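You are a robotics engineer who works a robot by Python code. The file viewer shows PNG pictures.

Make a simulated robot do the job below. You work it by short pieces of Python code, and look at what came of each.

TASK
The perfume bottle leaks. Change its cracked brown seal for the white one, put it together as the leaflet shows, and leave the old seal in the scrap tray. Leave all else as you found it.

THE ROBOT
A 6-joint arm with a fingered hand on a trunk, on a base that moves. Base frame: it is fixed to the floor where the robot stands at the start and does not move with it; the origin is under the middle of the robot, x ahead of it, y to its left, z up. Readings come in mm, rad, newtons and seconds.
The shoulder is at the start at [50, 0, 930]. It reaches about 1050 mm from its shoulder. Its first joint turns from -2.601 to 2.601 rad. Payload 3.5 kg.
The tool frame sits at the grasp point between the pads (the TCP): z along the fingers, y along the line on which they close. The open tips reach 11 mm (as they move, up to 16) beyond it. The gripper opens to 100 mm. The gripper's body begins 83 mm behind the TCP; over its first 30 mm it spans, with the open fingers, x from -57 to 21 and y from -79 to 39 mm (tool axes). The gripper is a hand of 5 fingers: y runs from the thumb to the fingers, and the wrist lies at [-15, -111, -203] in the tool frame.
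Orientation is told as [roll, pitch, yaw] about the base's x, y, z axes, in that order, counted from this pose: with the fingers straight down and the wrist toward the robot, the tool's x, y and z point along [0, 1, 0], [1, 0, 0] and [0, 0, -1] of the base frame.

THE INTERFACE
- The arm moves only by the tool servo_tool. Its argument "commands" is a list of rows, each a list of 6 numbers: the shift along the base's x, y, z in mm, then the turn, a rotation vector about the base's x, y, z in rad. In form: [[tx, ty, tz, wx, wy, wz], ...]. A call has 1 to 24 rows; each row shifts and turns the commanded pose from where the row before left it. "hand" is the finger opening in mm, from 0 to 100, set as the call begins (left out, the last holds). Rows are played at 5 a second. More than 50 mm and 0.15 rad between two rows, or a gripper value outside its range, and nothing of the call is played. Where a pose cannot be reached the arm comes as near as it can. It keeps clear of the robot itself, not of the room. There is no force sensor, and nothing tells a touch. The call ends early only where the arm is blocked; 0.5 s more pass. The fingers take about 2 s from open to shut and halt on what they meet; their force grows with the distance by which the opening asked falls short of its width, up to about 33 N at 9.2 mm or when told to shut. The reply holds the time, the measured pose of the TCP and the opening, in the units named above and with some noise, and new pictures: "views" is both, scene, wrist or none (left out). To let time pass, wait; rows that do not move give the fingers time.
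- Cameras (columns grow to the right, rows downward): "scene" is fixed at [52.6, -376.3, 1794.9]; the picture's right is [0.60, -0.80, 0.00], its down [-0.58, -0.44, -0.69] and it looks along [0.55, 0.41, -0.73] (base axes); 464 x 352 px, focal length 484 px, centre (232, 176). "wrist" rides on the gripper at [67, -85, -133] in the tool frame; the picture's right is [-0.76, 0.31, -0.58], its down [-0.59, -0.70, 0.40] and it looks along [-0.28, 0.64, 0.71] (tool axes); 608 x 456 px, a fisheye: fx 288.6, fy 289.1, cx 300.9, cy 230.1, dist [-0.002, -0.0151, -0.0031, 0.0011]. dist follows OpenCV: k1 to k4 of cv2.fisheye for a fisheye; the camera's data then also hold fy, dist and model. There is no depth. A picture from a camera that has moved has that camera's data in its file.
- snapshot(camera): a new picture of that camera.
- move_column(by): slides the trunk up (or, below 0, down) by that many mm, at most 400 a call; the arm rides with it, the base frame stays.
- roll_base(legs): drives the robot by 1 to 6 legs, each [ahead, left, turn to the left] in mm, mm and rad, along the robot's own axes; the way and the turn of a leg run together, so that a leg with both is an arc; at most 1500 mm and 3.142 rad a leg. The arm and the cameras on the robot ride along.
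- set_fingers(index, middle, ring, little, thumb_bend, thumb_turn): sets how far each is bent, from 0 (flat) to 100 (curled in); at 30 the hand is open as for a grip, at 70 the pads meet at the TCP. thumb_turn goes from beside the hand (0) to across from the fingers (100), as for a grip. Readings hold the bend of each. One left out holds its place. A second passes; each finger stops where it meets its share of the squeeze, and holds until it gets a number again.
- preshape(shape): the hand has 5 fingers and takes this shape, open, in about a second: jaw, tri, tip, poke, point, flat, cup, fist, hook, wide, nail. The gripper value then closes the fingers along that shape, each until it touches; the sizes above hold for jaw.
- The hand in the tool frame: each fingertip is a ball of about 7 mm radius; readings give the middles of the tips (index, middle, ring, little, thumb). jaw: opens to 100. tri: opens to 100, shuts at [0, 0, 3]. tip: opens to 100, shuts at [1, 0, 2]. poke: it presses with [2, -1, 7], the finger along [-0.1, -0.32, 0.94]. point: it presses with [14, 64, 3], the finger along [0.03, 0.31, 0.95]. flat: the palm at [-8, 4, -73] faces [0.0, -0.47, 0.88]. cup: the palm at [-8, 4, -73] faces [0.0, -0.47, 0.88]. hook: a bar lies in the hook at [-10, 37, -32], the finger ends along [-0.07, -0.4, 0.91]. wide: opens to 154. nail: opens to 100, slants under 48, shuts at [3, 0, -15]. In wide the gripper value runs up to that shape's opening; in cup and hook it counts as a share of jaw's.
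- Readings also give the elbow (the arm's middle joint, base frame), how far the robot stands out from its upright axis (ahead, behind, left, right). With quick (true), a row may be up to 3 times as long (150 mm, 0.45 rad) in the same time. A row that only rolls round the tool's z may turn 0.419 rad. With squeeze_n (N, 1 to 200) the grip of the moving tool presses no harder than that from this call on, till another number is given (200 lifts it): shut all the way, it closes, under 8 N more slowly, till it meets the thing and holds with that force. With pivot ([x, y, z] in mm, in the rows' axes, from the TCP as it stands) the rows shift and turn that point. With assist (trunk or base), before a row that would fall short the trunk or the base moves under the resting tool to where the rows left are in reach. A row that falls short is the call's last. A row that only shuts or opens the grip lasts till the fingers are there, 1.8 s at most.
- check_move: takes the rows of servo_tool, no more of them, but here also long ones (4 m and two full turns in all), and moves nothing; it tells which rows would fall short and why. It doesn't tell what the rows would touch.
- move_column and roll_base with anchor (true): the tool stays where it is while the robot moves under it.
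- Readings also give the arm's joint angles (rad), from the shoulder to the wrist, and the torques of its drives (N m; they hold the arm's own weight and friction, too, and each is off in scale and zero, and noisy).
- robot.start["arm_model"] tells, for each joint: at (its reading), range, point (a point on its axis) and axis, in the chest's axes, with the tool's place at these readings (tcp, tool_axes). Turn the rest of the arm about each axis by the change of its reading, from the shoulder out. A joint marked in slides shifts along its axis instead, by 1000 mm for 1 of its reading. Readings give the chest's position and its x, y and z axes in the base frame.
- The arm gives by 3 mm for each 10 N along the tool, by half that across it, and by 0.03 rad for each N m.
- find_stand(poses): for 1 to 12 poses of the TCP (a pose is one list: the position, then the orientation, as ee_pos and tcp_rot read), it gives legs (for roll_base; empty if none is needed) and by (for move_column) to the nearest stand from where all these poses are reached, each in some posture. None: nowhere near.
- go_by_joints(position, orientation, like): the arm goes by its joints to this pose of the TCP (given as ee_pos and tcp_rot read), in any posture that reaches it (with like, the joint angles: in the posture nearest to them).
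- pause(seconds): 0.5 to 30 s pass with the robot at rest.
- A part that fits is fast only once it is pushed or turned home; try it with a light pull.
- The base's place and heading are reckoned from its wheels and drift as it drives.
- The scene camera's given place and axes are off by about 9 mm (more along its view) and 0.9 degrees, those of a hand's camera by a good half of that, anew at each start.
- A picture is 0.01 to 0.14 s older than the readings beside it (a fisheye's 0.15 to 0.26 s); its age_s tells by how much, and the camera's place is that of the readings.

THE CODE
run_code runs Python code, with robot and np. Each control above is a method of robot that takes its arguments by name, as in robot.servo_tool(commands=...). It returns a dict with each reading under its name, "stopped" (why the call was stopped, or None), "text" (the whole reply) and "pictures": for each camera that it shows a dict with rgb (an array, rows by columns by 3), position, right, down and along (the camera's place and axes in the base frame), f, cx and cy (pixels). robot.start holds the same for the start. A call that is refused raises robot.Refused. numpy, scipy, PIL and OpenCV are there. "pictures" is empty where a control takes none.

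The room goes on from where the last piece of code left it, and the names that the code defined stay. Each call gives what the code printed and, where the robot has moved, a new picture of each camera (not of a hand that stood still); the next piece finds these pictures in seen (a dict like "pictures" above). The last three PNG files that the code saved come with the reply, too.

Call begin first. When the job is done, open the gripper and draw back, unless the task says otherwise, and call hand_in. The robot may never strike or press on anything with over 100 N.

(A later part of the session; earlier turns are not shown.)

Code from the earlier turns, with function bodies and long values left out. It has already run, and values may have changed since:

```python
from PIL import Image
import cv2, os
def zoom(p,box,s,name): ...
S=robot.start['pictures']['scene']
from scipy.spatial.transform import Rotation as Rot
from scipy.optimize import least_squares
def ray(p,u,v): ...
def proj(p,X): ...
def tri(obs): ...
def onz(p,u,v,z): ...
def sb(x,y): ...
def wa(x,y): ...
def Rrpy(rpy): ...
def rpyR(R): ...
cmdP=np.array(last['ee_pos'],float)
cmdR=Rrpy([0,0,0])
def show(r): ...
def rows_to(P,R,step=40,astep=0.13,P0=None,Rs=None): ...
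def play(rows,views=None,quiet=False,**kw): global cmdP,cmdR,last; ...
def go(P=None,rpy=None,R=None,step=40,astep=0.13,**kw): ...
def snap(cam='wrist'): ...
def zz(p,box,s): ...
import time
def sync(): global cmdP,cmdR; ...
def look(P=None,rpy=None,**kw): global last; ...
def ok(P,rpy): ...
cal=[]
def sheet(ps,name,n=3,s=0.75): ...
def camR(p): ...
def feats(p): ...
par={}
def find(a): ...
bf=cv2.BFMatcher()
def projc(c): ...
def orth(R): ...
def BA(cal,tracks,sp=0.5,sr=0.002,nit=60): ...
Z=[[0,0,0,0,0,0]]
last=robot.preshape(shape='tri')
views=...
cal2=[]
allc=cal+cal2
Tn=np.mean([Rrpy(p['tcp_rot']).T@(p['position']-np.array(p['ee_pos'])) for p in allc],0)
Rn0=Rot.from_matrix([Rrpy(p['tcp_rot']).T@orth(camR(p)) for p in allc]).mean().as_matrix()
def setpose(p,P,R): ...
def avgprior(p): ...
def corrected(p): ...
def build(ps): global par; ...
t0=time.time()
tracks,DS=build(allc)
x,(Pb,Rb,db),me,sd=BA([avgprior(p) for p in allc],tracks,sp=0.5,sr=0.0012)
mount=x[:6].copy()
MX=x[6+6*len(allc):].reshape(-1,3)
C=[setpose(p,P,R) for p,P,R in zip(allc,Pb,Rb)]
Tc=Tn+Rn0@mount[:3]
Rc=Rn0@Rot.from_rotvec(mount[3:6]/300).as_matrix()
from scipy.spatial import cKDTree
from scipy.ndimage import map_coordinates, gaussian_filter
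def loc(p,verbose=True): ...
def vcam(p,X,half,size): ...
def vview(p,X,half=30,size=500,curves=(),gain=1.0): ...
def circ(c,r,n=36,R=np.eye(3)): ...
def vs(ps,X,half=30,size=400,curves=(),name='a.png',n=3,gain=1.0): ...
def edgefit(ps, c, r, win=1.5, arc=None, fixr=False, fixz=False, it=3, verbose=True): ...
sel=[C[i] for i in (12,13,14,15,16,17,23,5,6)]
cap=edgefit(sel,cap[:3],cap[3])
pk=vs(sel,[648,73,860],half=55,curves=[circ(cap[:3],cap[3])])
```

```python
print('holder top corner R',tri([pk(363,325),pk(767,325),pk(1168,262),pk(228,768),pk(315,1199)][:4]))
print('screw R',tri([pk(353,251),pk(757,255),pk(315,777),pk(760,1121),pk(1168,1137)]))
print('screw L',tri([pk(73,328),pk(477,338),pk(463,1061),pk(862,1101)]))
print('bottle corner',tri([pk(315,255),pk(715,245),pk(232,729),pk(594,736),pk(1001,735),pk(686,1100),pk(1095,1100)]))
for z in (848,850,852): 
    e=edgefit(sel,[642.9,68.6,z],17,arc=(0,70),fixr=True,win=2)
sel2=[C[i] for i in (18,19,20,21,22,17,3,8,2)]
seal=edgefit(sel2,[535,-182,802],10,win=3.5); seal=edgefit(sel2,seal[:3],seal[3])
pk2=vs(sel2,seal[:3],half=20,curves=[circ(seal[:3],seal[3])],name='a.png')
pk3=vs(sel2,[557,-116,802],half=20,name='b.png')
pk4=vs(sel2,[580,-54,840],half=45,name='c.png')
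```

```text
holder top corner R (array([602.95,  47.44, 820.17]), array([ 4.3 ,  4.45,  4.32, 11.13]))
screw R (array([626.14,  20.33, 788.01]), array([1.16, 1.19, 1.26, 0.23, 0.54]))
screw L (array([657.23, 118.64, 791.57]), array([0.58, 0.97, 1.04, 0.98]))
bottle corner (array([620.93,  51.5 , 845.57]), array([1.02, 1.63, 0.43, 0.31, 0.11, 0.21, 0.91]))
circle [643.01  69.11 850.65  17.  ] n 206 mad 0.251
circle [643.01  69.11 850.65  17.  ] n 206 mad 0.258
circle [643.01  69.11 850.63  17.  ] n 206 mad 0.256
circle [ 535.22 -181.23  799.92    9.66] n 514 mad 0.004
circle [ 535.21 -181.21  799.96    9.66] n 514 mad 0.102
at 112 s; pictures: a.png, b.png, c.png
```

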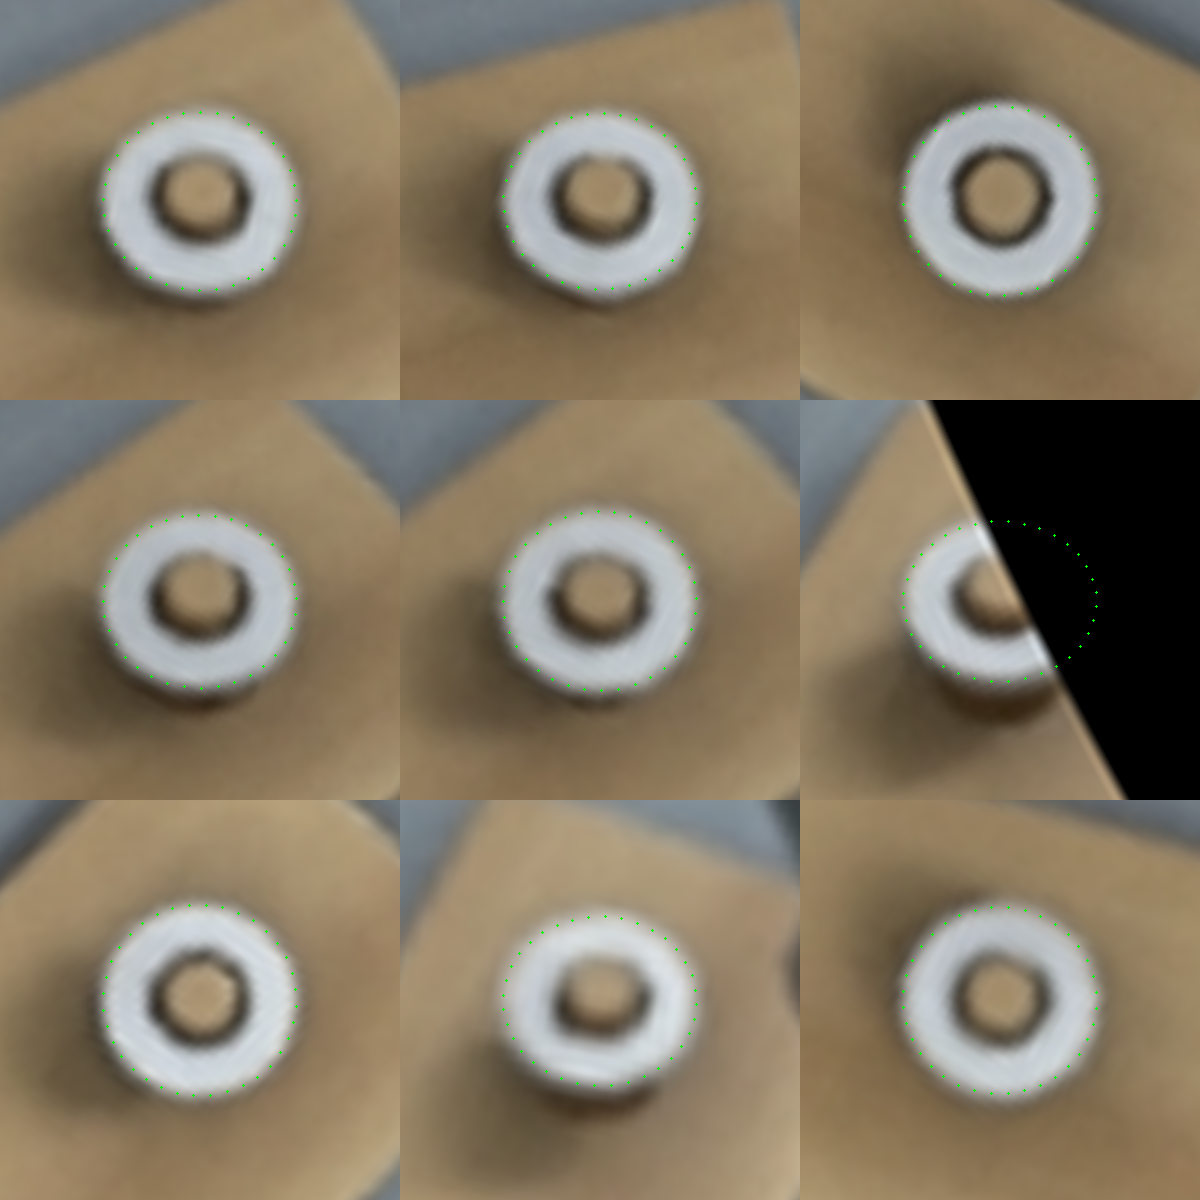

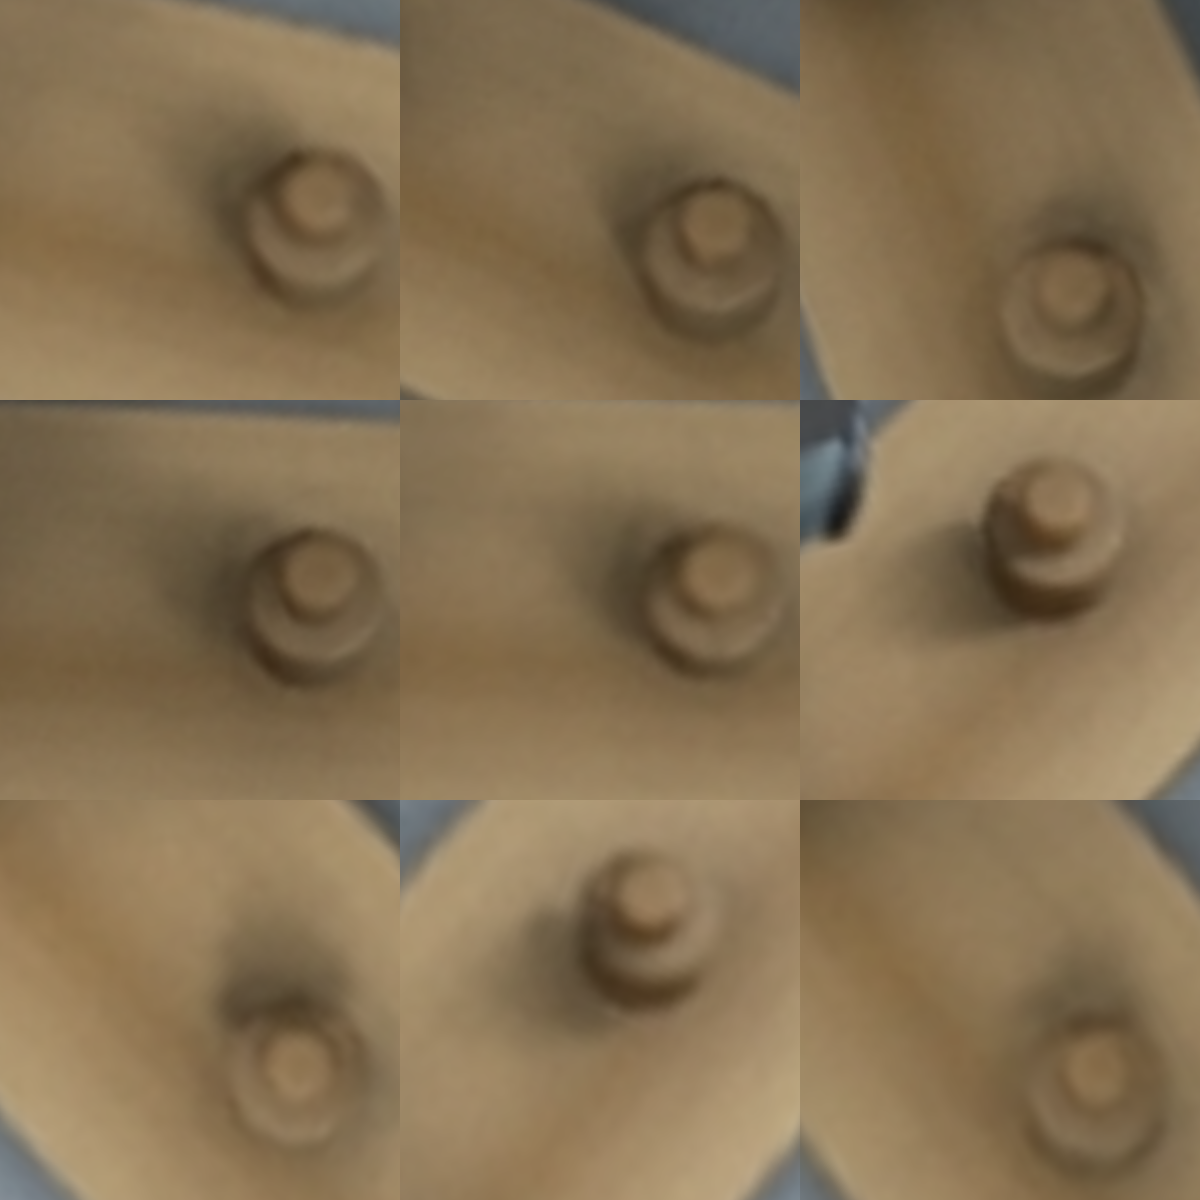

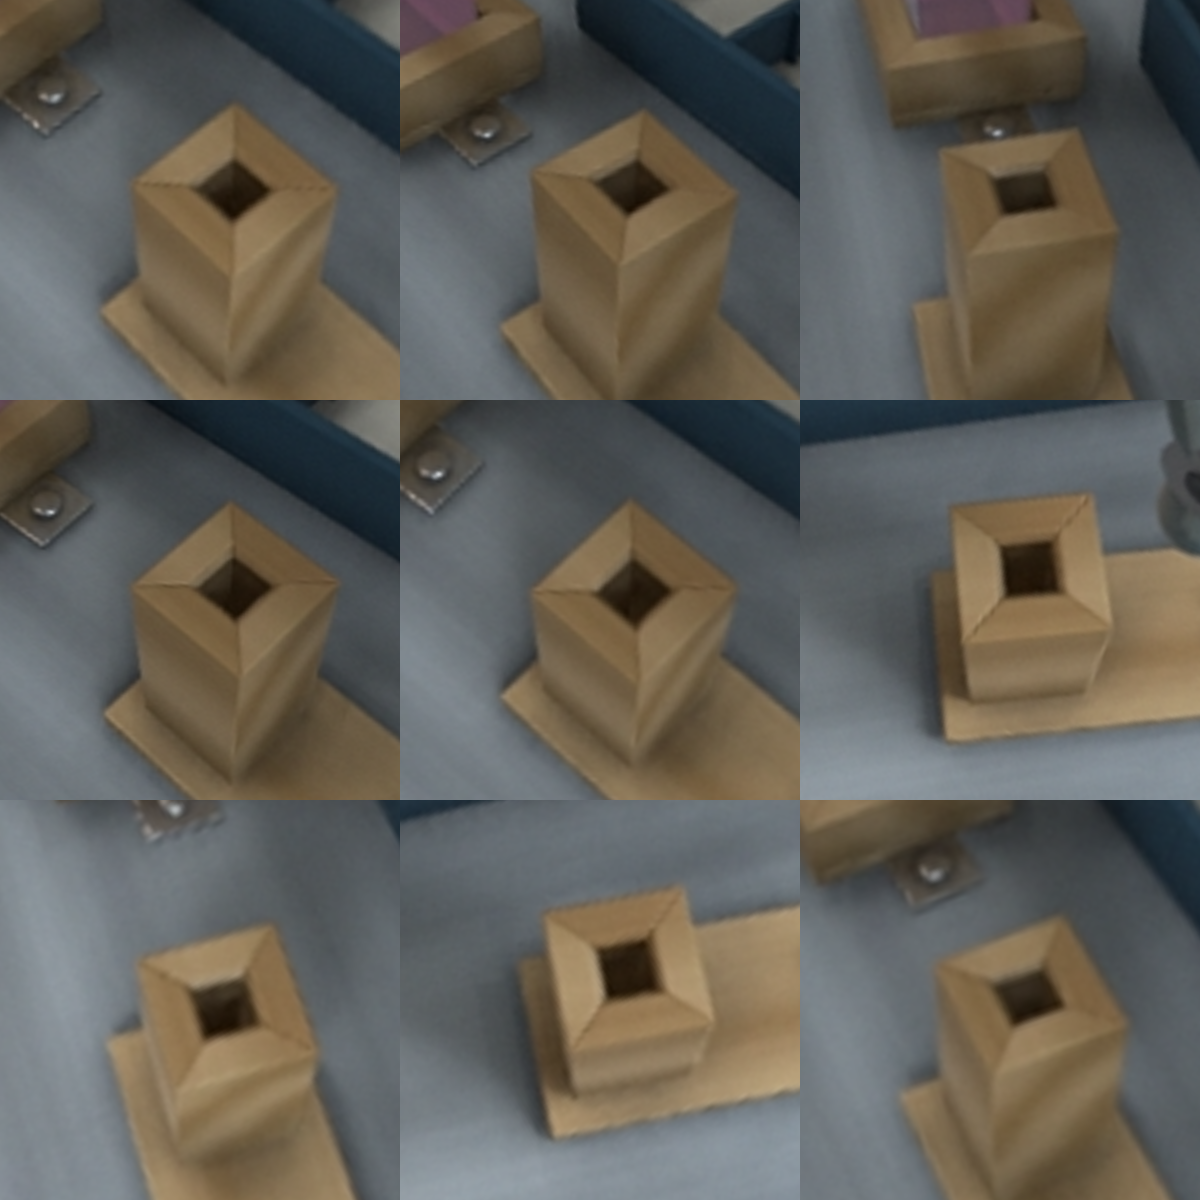

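```python
print('peg top',tri([pk3(316,200),pk3(714,228),pk3(1073,289),pk3(318,579),pk3(714,579),pk3(1055,504),pk3(297,1066),pk3(650,895),pk3(1097,1072)]))
print('peg shoulder',tri([pk3(315,215),pk3(712,247),pk3(1072,308),pk3(315,595),pk3(713,593),pk3(1053,524),pk3(297,1080),pk3(648,917)]))
hole=tri([pk4(234,189),pk4(633,186),pk4(1025,190),pk4(236,589),pk4(634,592),pk4(1030,569),pk4(224,1008),pk4(630,967),pk4(1028,994)]); print('hole',hole)
print('stand c1',tri([pk4(133,185),pk4(531,177),pk4(941,150),pk4(133,585),pk4(533,591),pk4(964,640),pk4(139,963),pk4(573,1047),pk4(936,965)]))
print('stand c3',tri([pk4(337,189),pk4(738,193),pk4(1117,231),pk4(340,581),pk4(738,588),pk4(1090,494),pk4(319,1050),pk4(682,885),pk4(1127,1023)]))
print('hole c1',tri([pk4(199,188),pk4(597,184),pk4(995,176),pk4(201,589),pk4(599,593),pk4(1005,594)]))
print('board c',tri([pk4(103,311),pk4(502,326),pk4(914,305),pk4(105,713),pk4(501,695),pk4(946,740),pk4(107,1040),pk4(553,1136),pk4(901,1098)]))
print('tab c',tri([pk4(46,135),pk4(477,164),pk4(44,545),pk4(433,513),pk4(919,907)]))
m=(MX[:,0]<760)&(MX[:,2]<800); print(np.histogram(MX[m,2],bins=np.arange(770,801,2)))
def ortho(p,x0,x1,y0,y1,z,s,name=None):
    xs=np.arange(x1,x0,-1/s); ys=np.arange(y1,y0,-1/s); Xg,Yg=np.meshgrid(xs,ys,indexing='ij')
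    uv=proj(p,np.stack([Xg,Yg,0*Xg+z],-1)).astype(np.float32)
    im=cv2.remap(p['rgb'],uv[...,0],uv[...,1],cv2.INTER_CUBIC)
    return im
im=ortho(C[0],480,900,-250,300,783,2)
for gx in range(500,900,50):
    cv2.line(im,(0,(900-gx)*2),(1100,(900-gx)*2),(0,255,0),1); cv2.putText(im,str(gx),(2,(900-gx)*2-2),0,0.5,(255,255,0))
for gy in range(-200,300,50):
    cv2.line(im,((300-gy)*2,0),((300-gy)*2,840),(0,255,0),1); cv2.putText(im,str(gy),((300-gy)*2+2,14),0,0.5,(255,255,0))
Image.fromarray(im).save('a.png')
```

```text
peg top (array([ 555.54, -127.89,  801.81]), array([0.33, 0.32, 0.39, 0.14, 0.3 , 0.07, 0.18, 0.37, 0.38]))
peg shoulder (array([ 555.55, -127.88,  796.92]), array([0.33, 0.23, 0.43, 0.15, 0.22, 0.12, 0.69, 0.14]))
hole (array([580.7 , -61.99, 848.98]), array([0.07, 0.19, 0.6 , 0.52, 0.22, 0.35, 0.22, 0.35, 0.37]))
stand c1 (array([572.28, -41.83, 849.06]), array([0.23, 1.09, 0.43, 0.39, 0.31, 0.3 , 0.24, 0.5 , 0.06]))
stand c3 (array([590.41, -82.15, 849.11]), array([0.23, 0.21, 0.13, 0.26, 0.5 , 0.29, 0.51, 0.18, 0.05]))
hole c1 (array([578.11, -54.7 , 847.99]), array([0.08, 0.37, 0.75, 0.49, 0.2 , 0.31]))
board c (array([566.91, -30.95, 785.98]), array([0.46, 0.26, 0.41, 0.21, 0.56, 0.12, 0.54, 0.33, 0.94]))
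tab c (array([613.95,  13.54, 781.65]), array([0.84, 0.34, 0.11, 0.6 , 1.05]))
(array([ 2,  5,  7, 14, 14, 24, 29, 51, 41, 31, 24, 17, 17, 13,  9]), array([770, 772, 774, 776, 778, 780, 782, 784, 786, 788, 790, 792, 794, 796, 798, 800]))
at 112 s; pictures: a.png
```

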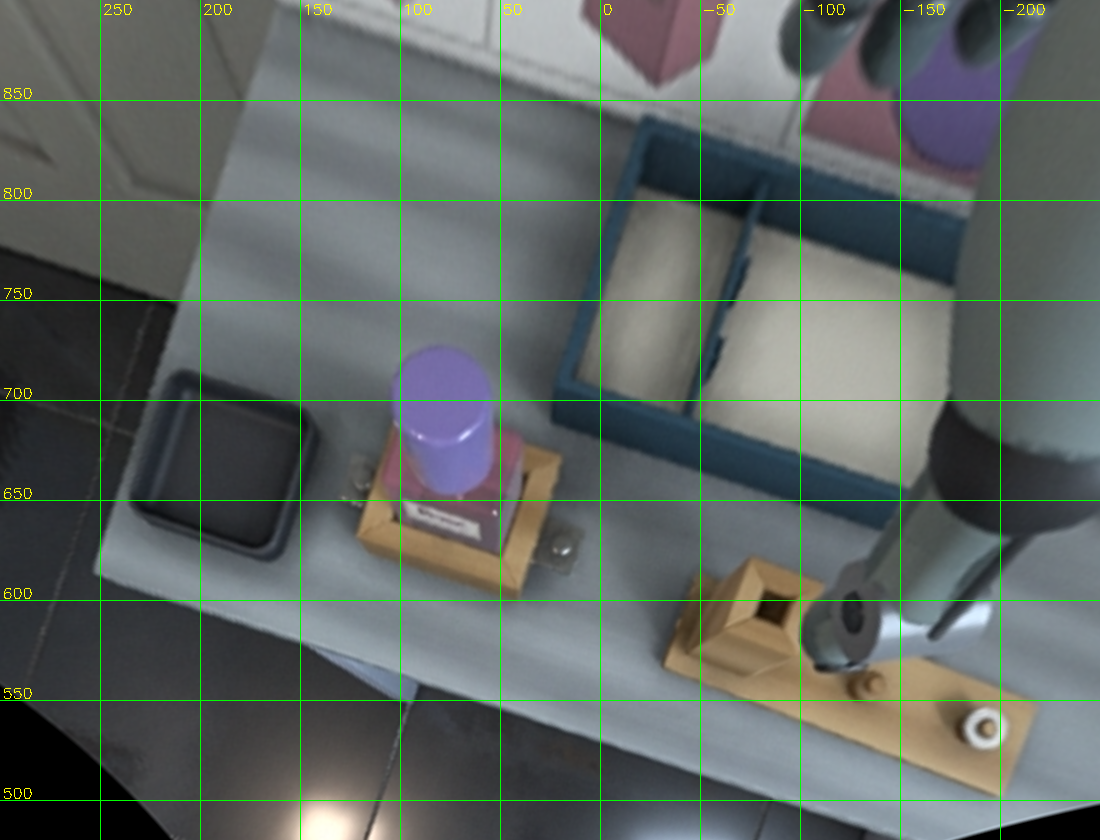

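```python
def L(verbose=True,wait=0.5):
    global last
    if wait: last=robot.pause(seconds=wait)
    q=loc(snap(),verbose); return q
def servo(P,R,tol=0.35,atol=0.004,n=4,verbose=False,Pt=(0,0,0),**kw):
    # bring the tool point Pt to P with orientation R, as the camera sees it
    P=np.array(P,float); Pt=np.array(Pt,float)
    for i in range(n+1):
        q=L(verbose); e=P-(q['P']+q['R']@Pt); w=Rot.from_matrix(R@q['R'].T).as_rotvec()
        if (np.linalg.norm(e[:2])<tol and abs(e[2])<2*tol and np.linalg.norm(w)<atol) or i==n: break
        dP=(P-R@Pt)-q['P']
        go(cmdP+dP,R=Rot.from_rotvec(w).as_matrix()@cmdR,quiet=True,**kw)
    print('servo it',i,'err',e,'ang mrad',w*1000,'TCP',q['P']); return q
Rv=Rrpy([0,0,0])
go([600,20,950],[0,0,0],hand=65)
go([642,68.8,920],[0,0,0])
q=servo([642.1,68.8,915],Rv,verbose=True)
```

```text
t 113.4 pos [599.3, 18.9, 951.2] rot [-0.001, 0.001, 0.012] gap 63.1 stop None
t 114.3 pos [643.4, 68.0, 922.7] rot [-0.003, 0.003, 0.007] gap 66.0 stop None
loc n 469 d [-0.03  0.14 -0.67] TCP [642.89  68.76 922.06] rpy(mrad) [-0.1  1.1  8.4] sd [0.1  0.13 0.23]
loc n 491 d [-0.57  0.47 -0.56] TCP [641.76  68.82 913.85] rpy(mrad) [-1.4  0.6 -0.7] sd [0.11 0.13 0.21]
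loc n 473 d [-0.93  0.21  0.11] TCP [641.74  68.91 915.08] rpy(mrad) [-0.9  1.2 -0.5] sd [0.1  0.12 0.2 ]
loc n 477 d [-0.84  0.19  0.17] TCP [641.76  68.89 915.12] rpy(mrad) [-0.8  1.4 -0.5] sd [0.1  0.13 0.2 ]
loc n 461 d [ 0.7  -0.14 -0.22] TCP [642.42  68.32 914.65] rpy(mrad) [ 2.6 -6.1 -0.6] sd [0.1  0.13 0.2 ]
servo it 4 err [-0.32  0.48  0.35] ang mrad [-2.6   6.13  0.62] TCP [642.42  68.32 914.65]
at 119 s; pictures: scene, wrist
```

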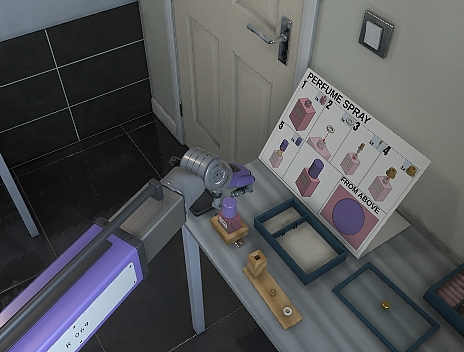

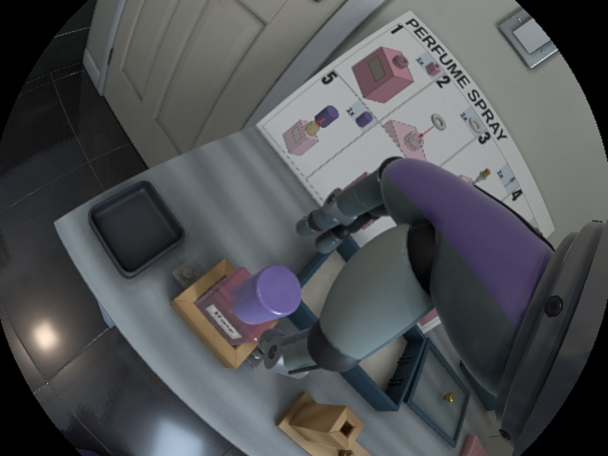

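```python
go(cmdP+[0,0,-39],step=13)
q=servo([642.1,68.8,875],Rv,tol=0.6,atol=0.008,n=3,verbose=True)
def tips(q): return q['P']+np.array(q['fingertips'])@q['R'].T
print(tips(q))
vs([q],[643,69,875],half=60,size=700,curves=[tips(q)[[0,1,4]]]);
```

```text
t 120.4 pos [642.9, 68.4, 875.4] rot [0.005, -0.006, 0.0] gap 66.0 stop None
loc n 491 d [-0.46  0.45 -0.64] TCP [642.73  68.74 874.42] rpy(mrad) [ 3.3 -6.  -0.7] sd [0.1  0.13 0.22]
loc n 471 d [-0.19 -0.18 -0.89] TCP [641.15  68.4  875.27] rpy(mrad) [-2.9  1.6 -0.6] sd [0.09 0.13 0.2 ]
loc n 468 d [-1.   -0.08 -0.37] TCP [641.71  68.74 874.61] rpy(mrad) [-2.6  1.7  0. ] sd [0.1  0.14 0.21]
servo it 2 err [0.39 0.06 0.39] ang mrad [ 2.59 -1.72 -0.01] TCP [641.71  68.74 874.61]
[[681.41  77.73 870.62]
 [680.71  59.83 870.57]
 [624.18  45.64 915.5 ]
 [626.6   35.06 922.53]
 [601.61  68.83 871.68]]
at 123 s; pictures: scene, wrist, a.png
```

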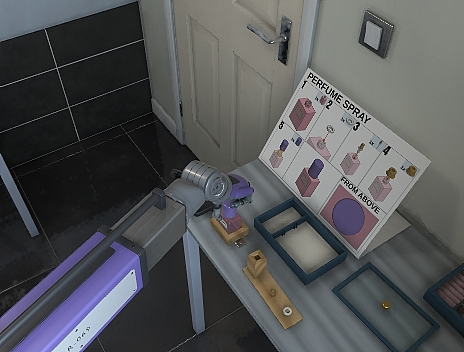

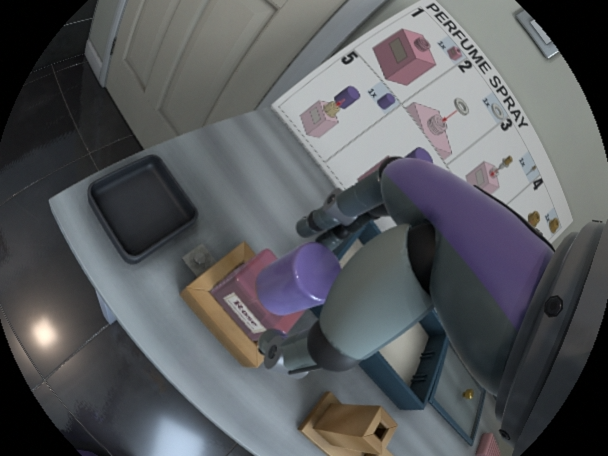

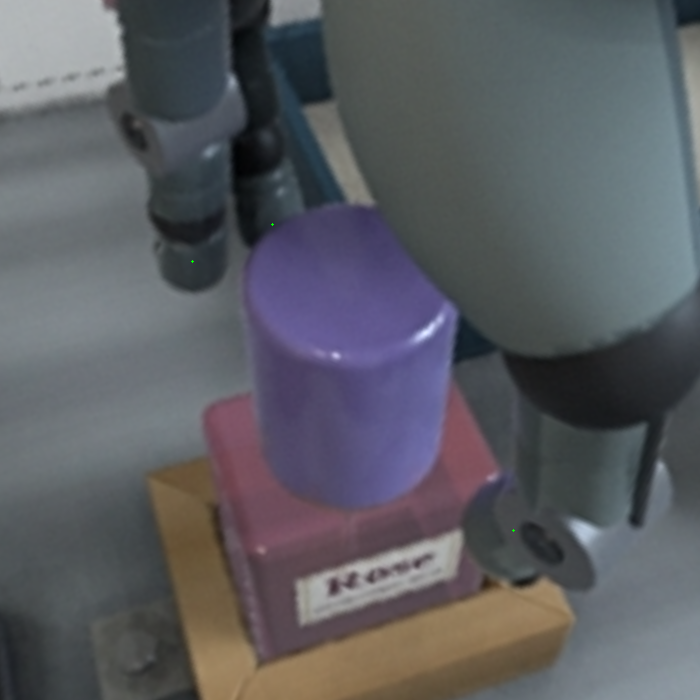

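```python
def st():
    print('  gap',last['finger_gap'],'tips',[last['fingertips'][i] for i in (0,1,4)],'tq',last['joint torques'])
play(Z,hand=42); st()
play(Z*2,hand=0,squeeze_n=15); q1=L(); st()
go(cmdP+[0,0,6],step=1); q2=L(); st()
vs([q,q1,q2],[643,69,860],half=55,size=500);
```

```text
t 124.5 pos [641.8, 68.8, 875.0] rot [-0.001, 0.003, 0.0] gap 40.0 stop None
  gap 40.0 tips [[9.0, 27.3, 3.9], [-9.1, 28.3, 3.8], [0.6, -29.1, 2.6]] tq [0.09, 16.38, -0.18, -2.32, -0.12, 0.65, 0.02]
t 125.8 pos [641.9, 68.8, 874.8] rot [-0.001, 0.002, 0.0] gap 26.0 stop None
loc n 483 d [-0.51  0.1  -0.53] TCP [642.2   68.91 874.37] rpy(mrad) [-2.7  2.2  0.1] sd [0.1  0.14 0.22]
  gap 24.9 tips [[8.8, 18.8, 3.9], [-9.1, 18.8, 3.3], [0.2, -24.6, 2.9]] tq [0.58, 16.43, 0.0, -3.13, -0.12, 0.52, -0.06]
t 128.7 pos [640.8, 69.8, 881.3] rot [-0.001, 0.003, 0.0] gap 23.9 stop None
loc n 476 d [ 0.4  -0.05 -1.07] TCP [641.79  69.29 880.39] rpy(mrad) [-2.2  2.3  0.2] sd [0.12 0.17 0.27]
  gap 23.9 tips [[10.2, 18.2, 3.9], [-9.9, 18.6, 3.5], [0.2, -24.6, 2.9]] tq [0.4, 17.49, -0.3, -2.31, -0.02, 0.97, 0.06]
at 129 s; pictures: scene, wrist, a.png
```

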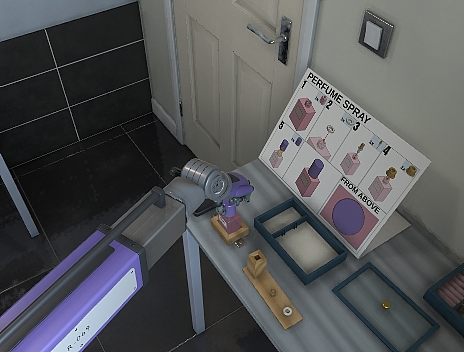

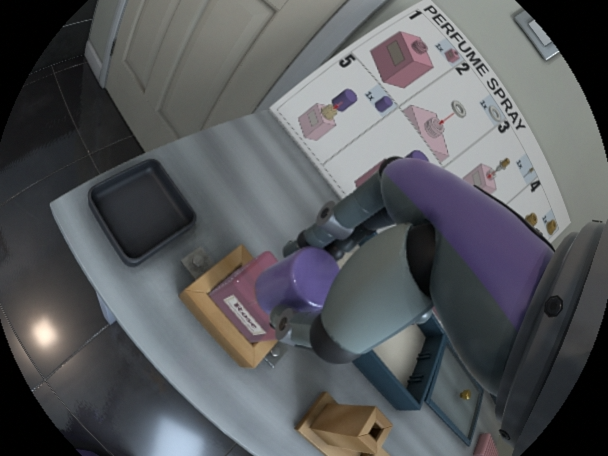

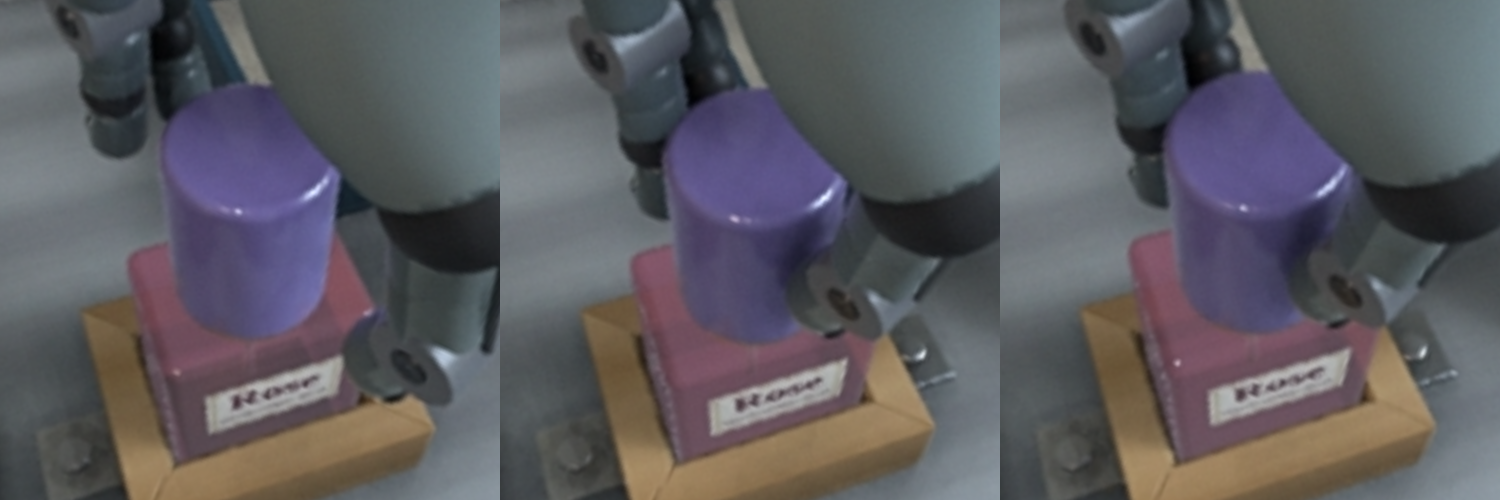

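```python
T=[]
for i in range(8):
    last=robot.pause(seconds=0.5); T.append(last['joint torques'])
print(np.mean(T,0),np.std(T,0))
q3=L()
pk=vs([q,q1,q3],[630,69,835],half=38,size=600)
s=snap('scene'); 
a=Image.fromarray(S['rgb']).crop((200,180,270,260)).resize((700,800),Image.BICUBIC); b=Image.fromarray(s['rgb']).crop((200,180,270,260)).resize((700,800),Image.BICUBIC)
im=Image.new('RGB',(1400,800)); im.paste(a,(0,0)); im.paste(b,(700,0)); im.save('b.png')
```

```text
[ 0.17 17.52 -0.31 -3.   -0.03  0.84  0.03] [0.1  0.3  0.24 0.31 0.03 0.03 0.04]
loc n 496 d [ 0.34 -0.2  -0.98] TCP [641.84  69.17 880.39] rpy(mrad) [-2.5  1.7  0.8] sd [0.11 0.15 0.23]
at 134 s; pictures: scene, wrist, a.png, b.png
```

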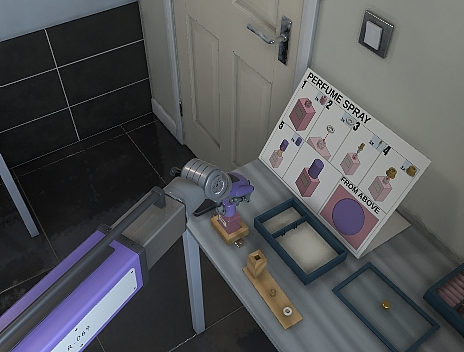

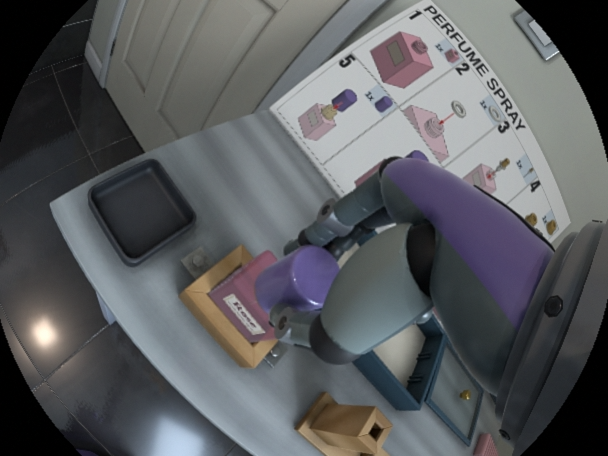

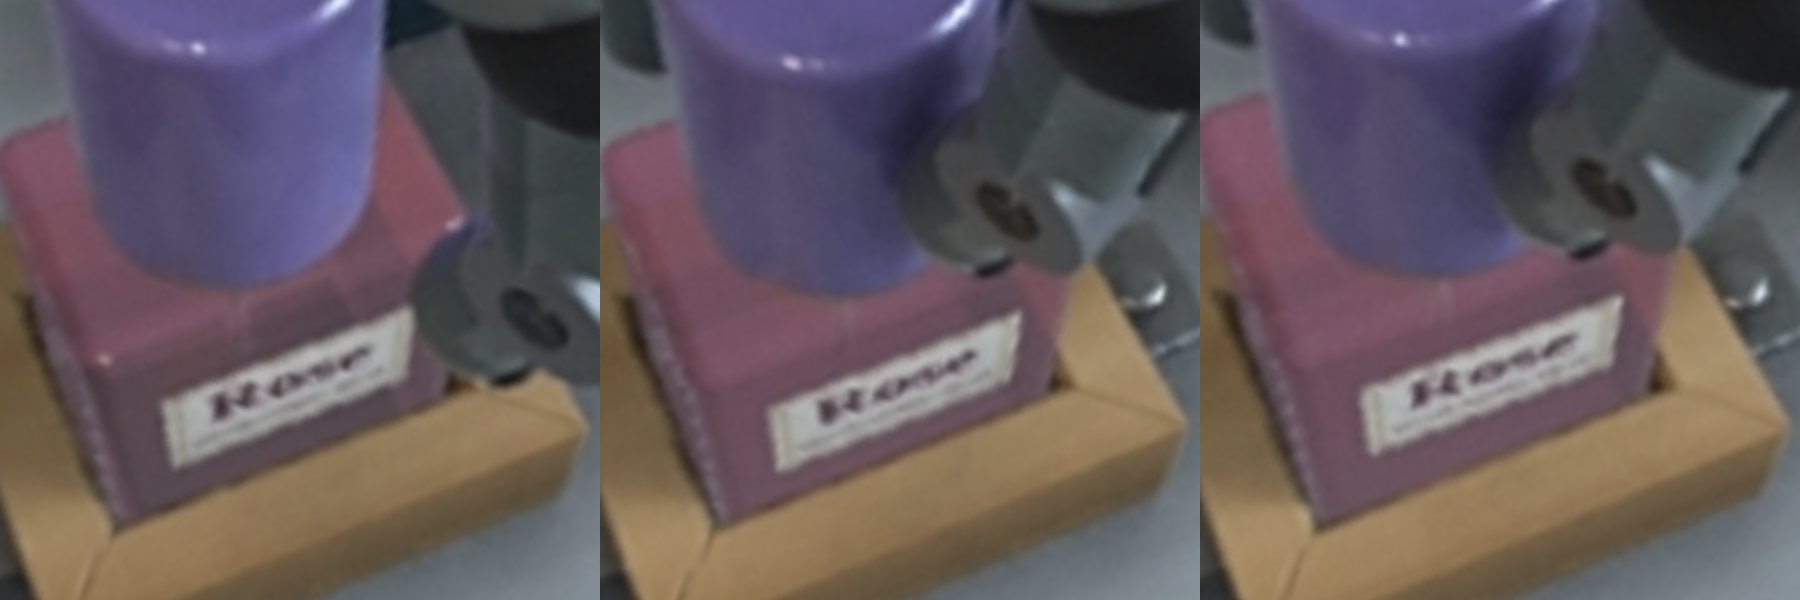

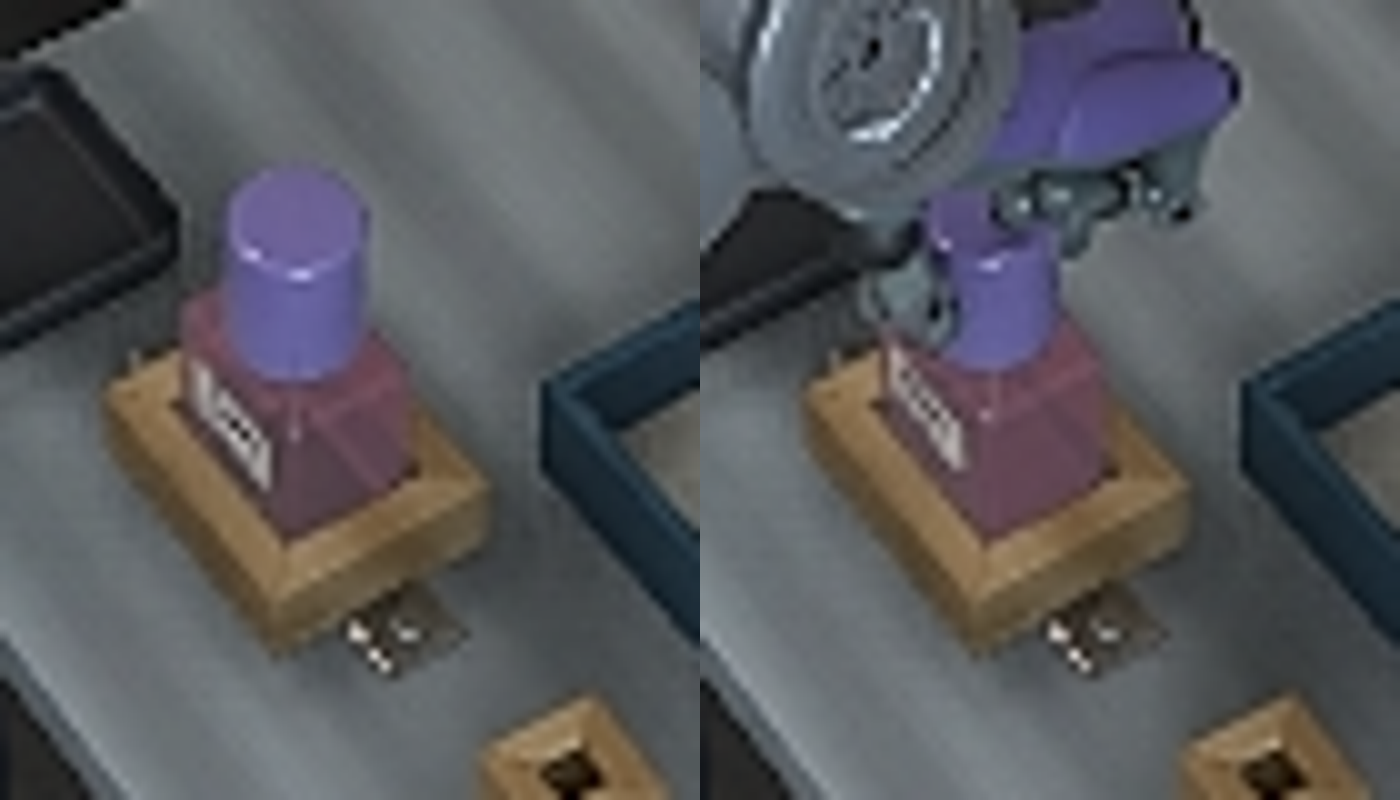

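```python
def tq(n=4):
    global last
    T=[]
    for i in range(n):
        last=robot.pause(seconds=0.5); T.append(last['joint torques'])
    return np.mean(T,0)
go(cmdP+[0,0,-6],step=1.5); print(tq())
nrm=np.array([np.cos(-0.36),np.sin(-0.36),0])   # from the label side to the back
def rot_about(piv,w,n=1,**kw):
    Rw=Rot.from_rotvec(w).as_matrix(); piv=np.array(piv,float)
    return go(piv+Rw@(cmdP-piv),R=Rw@cmdR,astep=np.linalg.norm(w)/n+1e-9,**kw)
seatP,seatR=cmdP.copy(),cmdR.copy()
ax=np.cross([0,0,1.],-nrm); qs=[]
for i in range(4):
    rot_about([643,69,790],ax*0.015,quiet=True); t=tq(); qq=L(wait=0); qs.append(qq); print(i,t); st()
vs(qs,[635,69,850],half=60,size=500,n=2);
```

```text
t 135.6 pos [641.4, 70.1, 876.4] rot [-0.003, 0.002, 0.0] gap 24.9 stop None
[ 0.28 17.2  -0.42 -3.67  0.03  0.7   0.  ]
loc n 500 d [ 0.59 -0.13 -0.69] TCP [640.86  69.39 875.4 ] rpy(mrad) [ 0.9 -7.1  1.2] sd [0.12 0.16 0.25]
0 [ 0.17 16.96 -0.35 -4.   -0.03  0.64  0.02]
  gap 24.2 tips [[8.7, 17.9, 4.0], [-9.2, 19.7, 4.0], [0.4, -23.0, 2.6]] tq [0.15, 16.71, -0.55, -3.56, -0.03, 0.66, -0.02]
loc n 472 d [ 0.28 -0.25 -0.2 ] TCP [639.08  70.45 875.89] rpy(mrad) [ -5.  -22.1   2.4] sd [0.12 0.17 0.25]
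1 [ 0.17 16.75 -0.15 -4.03  0.02  0.68  0.08]
  gap 24.2 tips [[8.7, 17.9, 4.0], [-9.2, 19.7, 4.0], [0.4, -23.0, 2.6]] tq [0.08, 16.65, 0.28, -3.73, 0.0, 0.67, 0.03]
loc n 464 d [-0.09 -0.12 -0.02] TCP [638.31  70.65 875.8 ] rpy(mrad) [-11.6 -36.1   3.9] sd [0.13 0.18 0.23]
2 [ 0.33 16.25 -0.26 -4.11 -0.01  0.68  0.03]
  gap 23.4 tips [[8.7, 17.9, 4.0], [-9.2, 19.7, 4.0], [-0.5, -23.9, 2.3]] tq [0.08, 16.14, -0.27, -4.1, -0.04, 0.73, 0.05]
loc n 477 d [-0.39  0.24 -0.16] TCP [636.94  70.91 875.66] rpy(mrad) [-15.6 -53.6   1.3] sd [0.12 0.18 0.24]
3 [ 0.42 15.28 -0.28 -4.33 -0.09  0.52  0.03]
  gap 23.7 tips [[8.7, 17.9, 4.0], [-9.2, 19.7, 4.0], [-0.5, -23.9, 2.3]] tq [0.28, 15.51, -0.87, -4.33, -0.05, 0.54, 0.05]
at 148 s; pictures: scene, wrist, a.png
```

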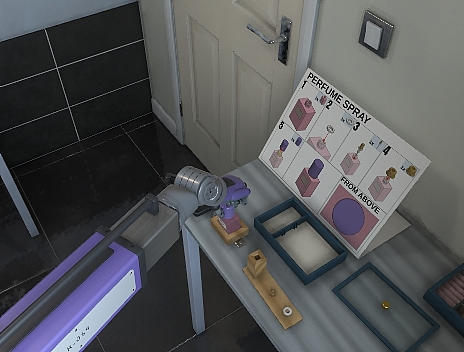

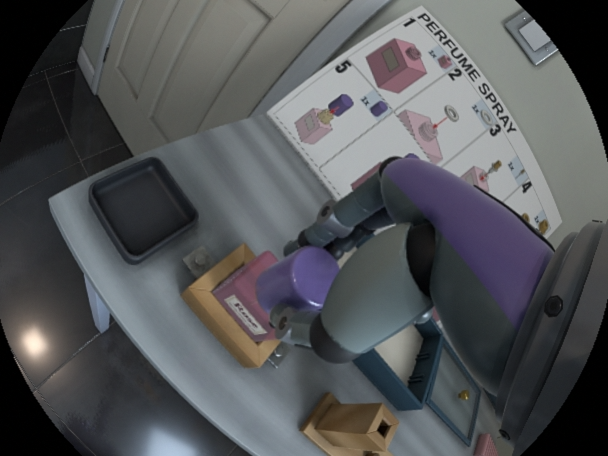

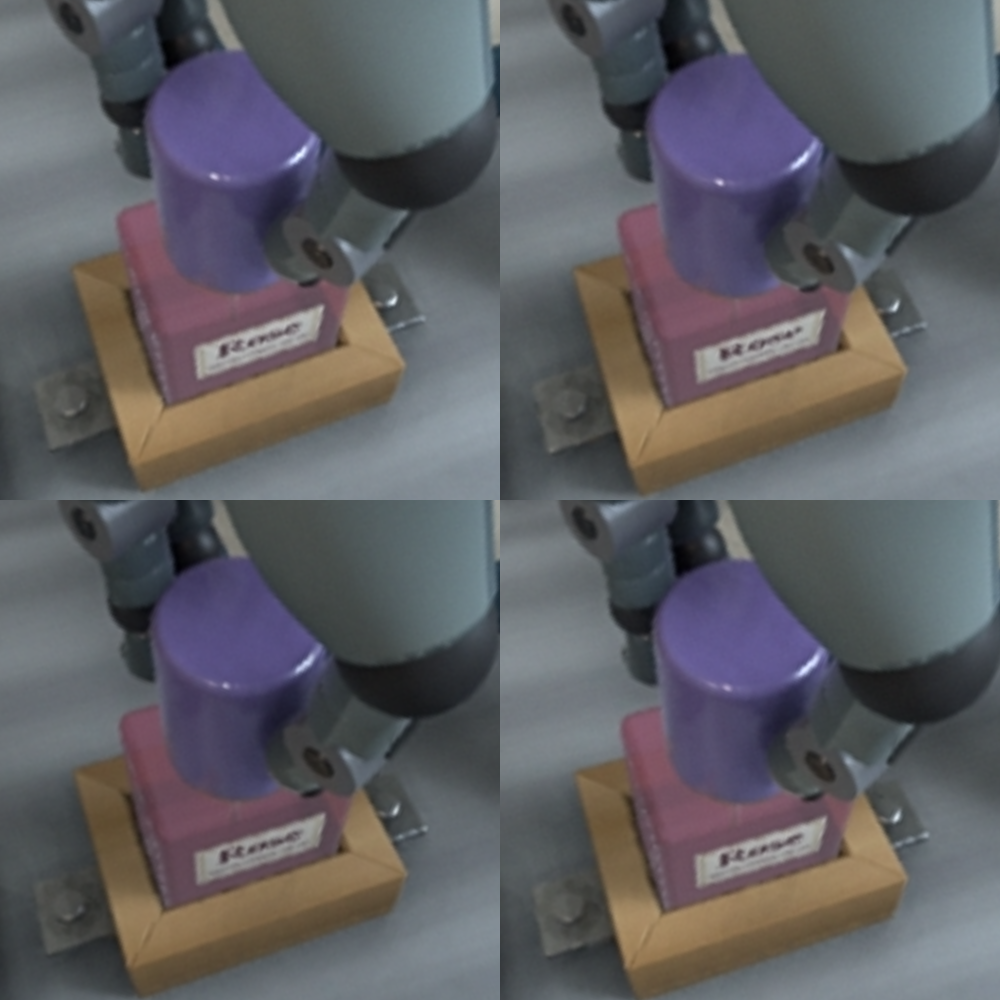

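```python
qs=[]
for i in range(4):
    rot_about([643,69,790],ax*0.012,quiet=True); t=tq(); qq=L(wait=0); qs.append(qq); print(i,t); st()
    if t[3]<-7.5: break
vs(qs,[635,69,850],half=60,size=500,n=2);
```

```text
loc n 469 d [-0.77 -0.11 -0.48] TCP [636.21  71.19 875.47] rpy(mrad) [-21.9 -67.9   1.2] sd [0.14 0.18 0.25]
0 [-0.39 15.04 -0.38 -5.55  0.08  0.34  0.01]
  gap 23.7 tips [[8.7, 17.9, 4.0], [-9.2, 19.7, 4.0], [0.3, -22.5, 2.9]] tq [-0.29, 14.84, -0.36, -5.88, 0.07, 0.39, 0.05]
loc n 463 d [-0.08  0.45 -0.52] TCP [635.26  71.4  875.81] rpy(mrad) [-28.4 -72.2   2.1] sd [0.11 0.16 0.26]
1 [-0.93 14.32 -0.24 -6.79  0.11  0.04 -0.04]
  gap 23.7 tips [[9.1, 18.4, 4.3], [-8.6, 18.7, 4.3], [0.3, -22.5, 2.9]] tq [-0.52, 14.09, -0.14, -7.08, 0.12, 0.06, -0.02]
loc n 454 d [-0.64  0.28 -0.06] TCP [635.01  71.69 876.14] rpy(mrad) [-28.9 -86.1   1.6] sd [0.13 0.19 0.27]
2 [-0.84 14.1  -0.34 -7.9   0.15 -0.04 -0.  ]
  gap 23.7 tips [[9.1, 18.4, 4.3], [-8.6, 18.7, 4.3], [0.3, -22.5, 2.9]] tq [-0.83, 13.96, -0.42, -7.89, 0.19, 0.02, 0.01]
at 156 s; pictures: scene, wrist, a.png
```

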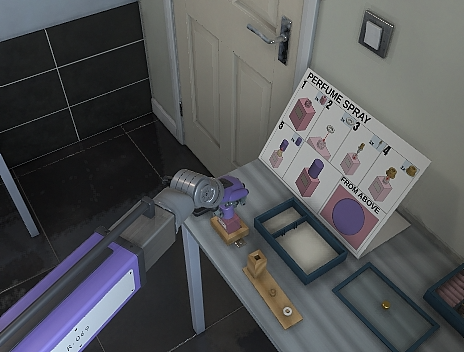

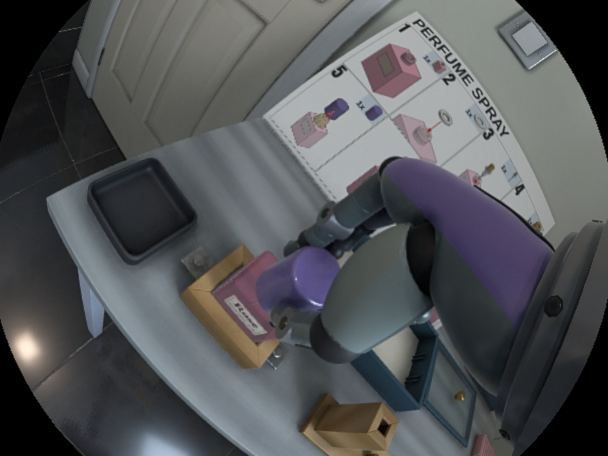

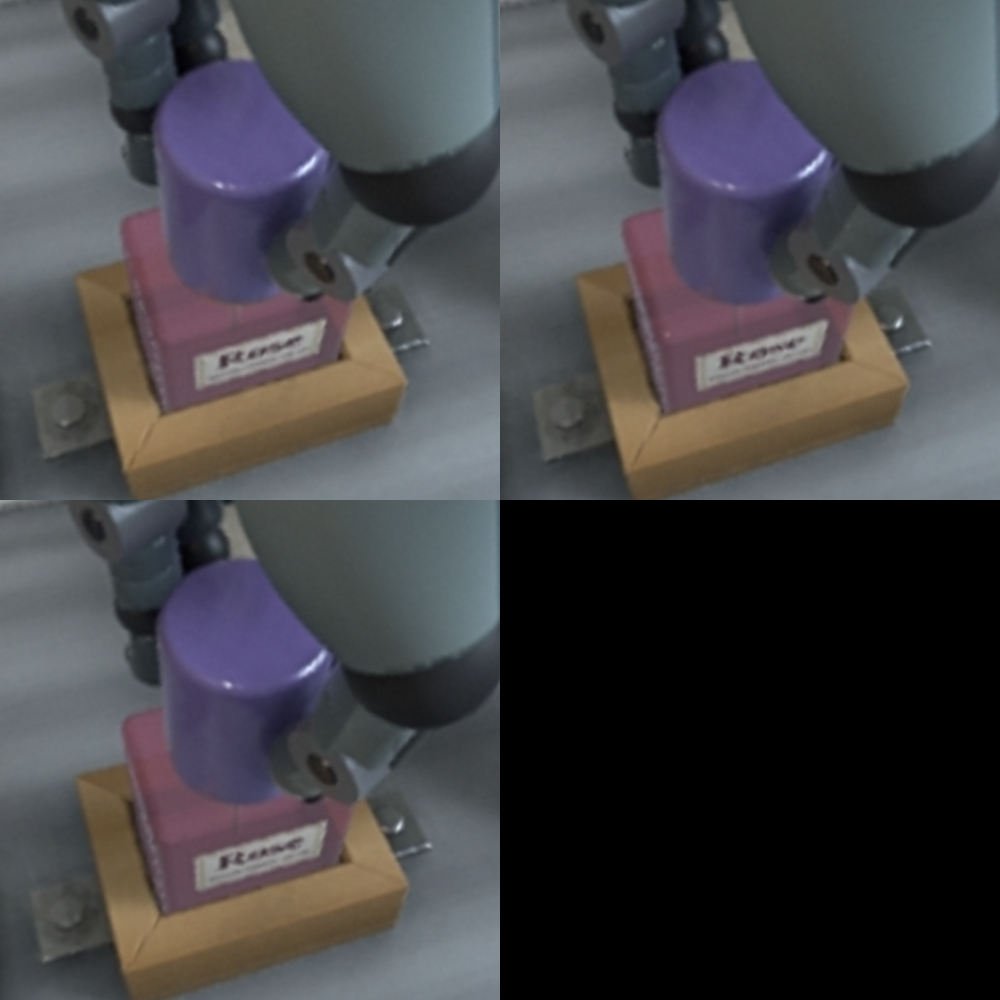

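```python
qs=[qq]
for i in range(3):
    go(cmdP-cmdR[:,2]*2,step=1,quiet=True); t=tq(3); qq=L(wait=0); qs.append(qq); print(i,t); st()
vs(qs,[635,69,850],half=50,size=600,n=2);
```

```text
loc n 437 d [ 0.71 -0.05 -0.37] TCP [634.72  71.49 877.29] rpy(mrad) [-29.3 -87.5   1.8] sd [0.14 0.2  0.27]
0 [-1.14 15.53 -0.49 -8.33  0.21  0.12  0.01]
  gap 23.7 tips [[9.1, 18.4, 4.3], [-8.6, 18.7, 4.3], [0.3, -22.5, 2.9]] tq [-1.13, 15.44, -0.36, -8.21, 0.28, 0.11, 0.03]
loc n 462 d [ 0.18 -0.39 -0.81] TCP [634.6   71.72 878.69] rpy(mrad) [-29.5 -87.7   0.8] sd [0.12 0.18 0.22]
1 [-1.11 15.64 -0.23 -8.59  0.19  0.12  0.07]
  gap 23.7 tips [[9.1, 18.4, 4.3], [-8.6, 18.7, 4.3], [0.3, -22.5, 2.9]] tq [-1.31, 15.47, -0.17, -8.65, 0.21, 0.14, 0.04]
loc n 454 d [-0.48  0.13 -0.33] TCP [634.08  71.64 880.58] rpy(mrad) [-29.5 -87.2   0.8] sd [0.12 0.18 0.27]
2 [-1.05 15.64 -0.14 -8.55  0.26  0.12 -0.01]
  gap 23.0 tips [[9.1, 18.4, 4.3], [-8.6, 18.7, 4.3], [-0.2, -23.1, 2.6]] tq [-1.15, 15.47, 0.18, -8.31, 0.29, 0.1, -0.03]
at 163 s; pictures: scene, wrist, a.png
```

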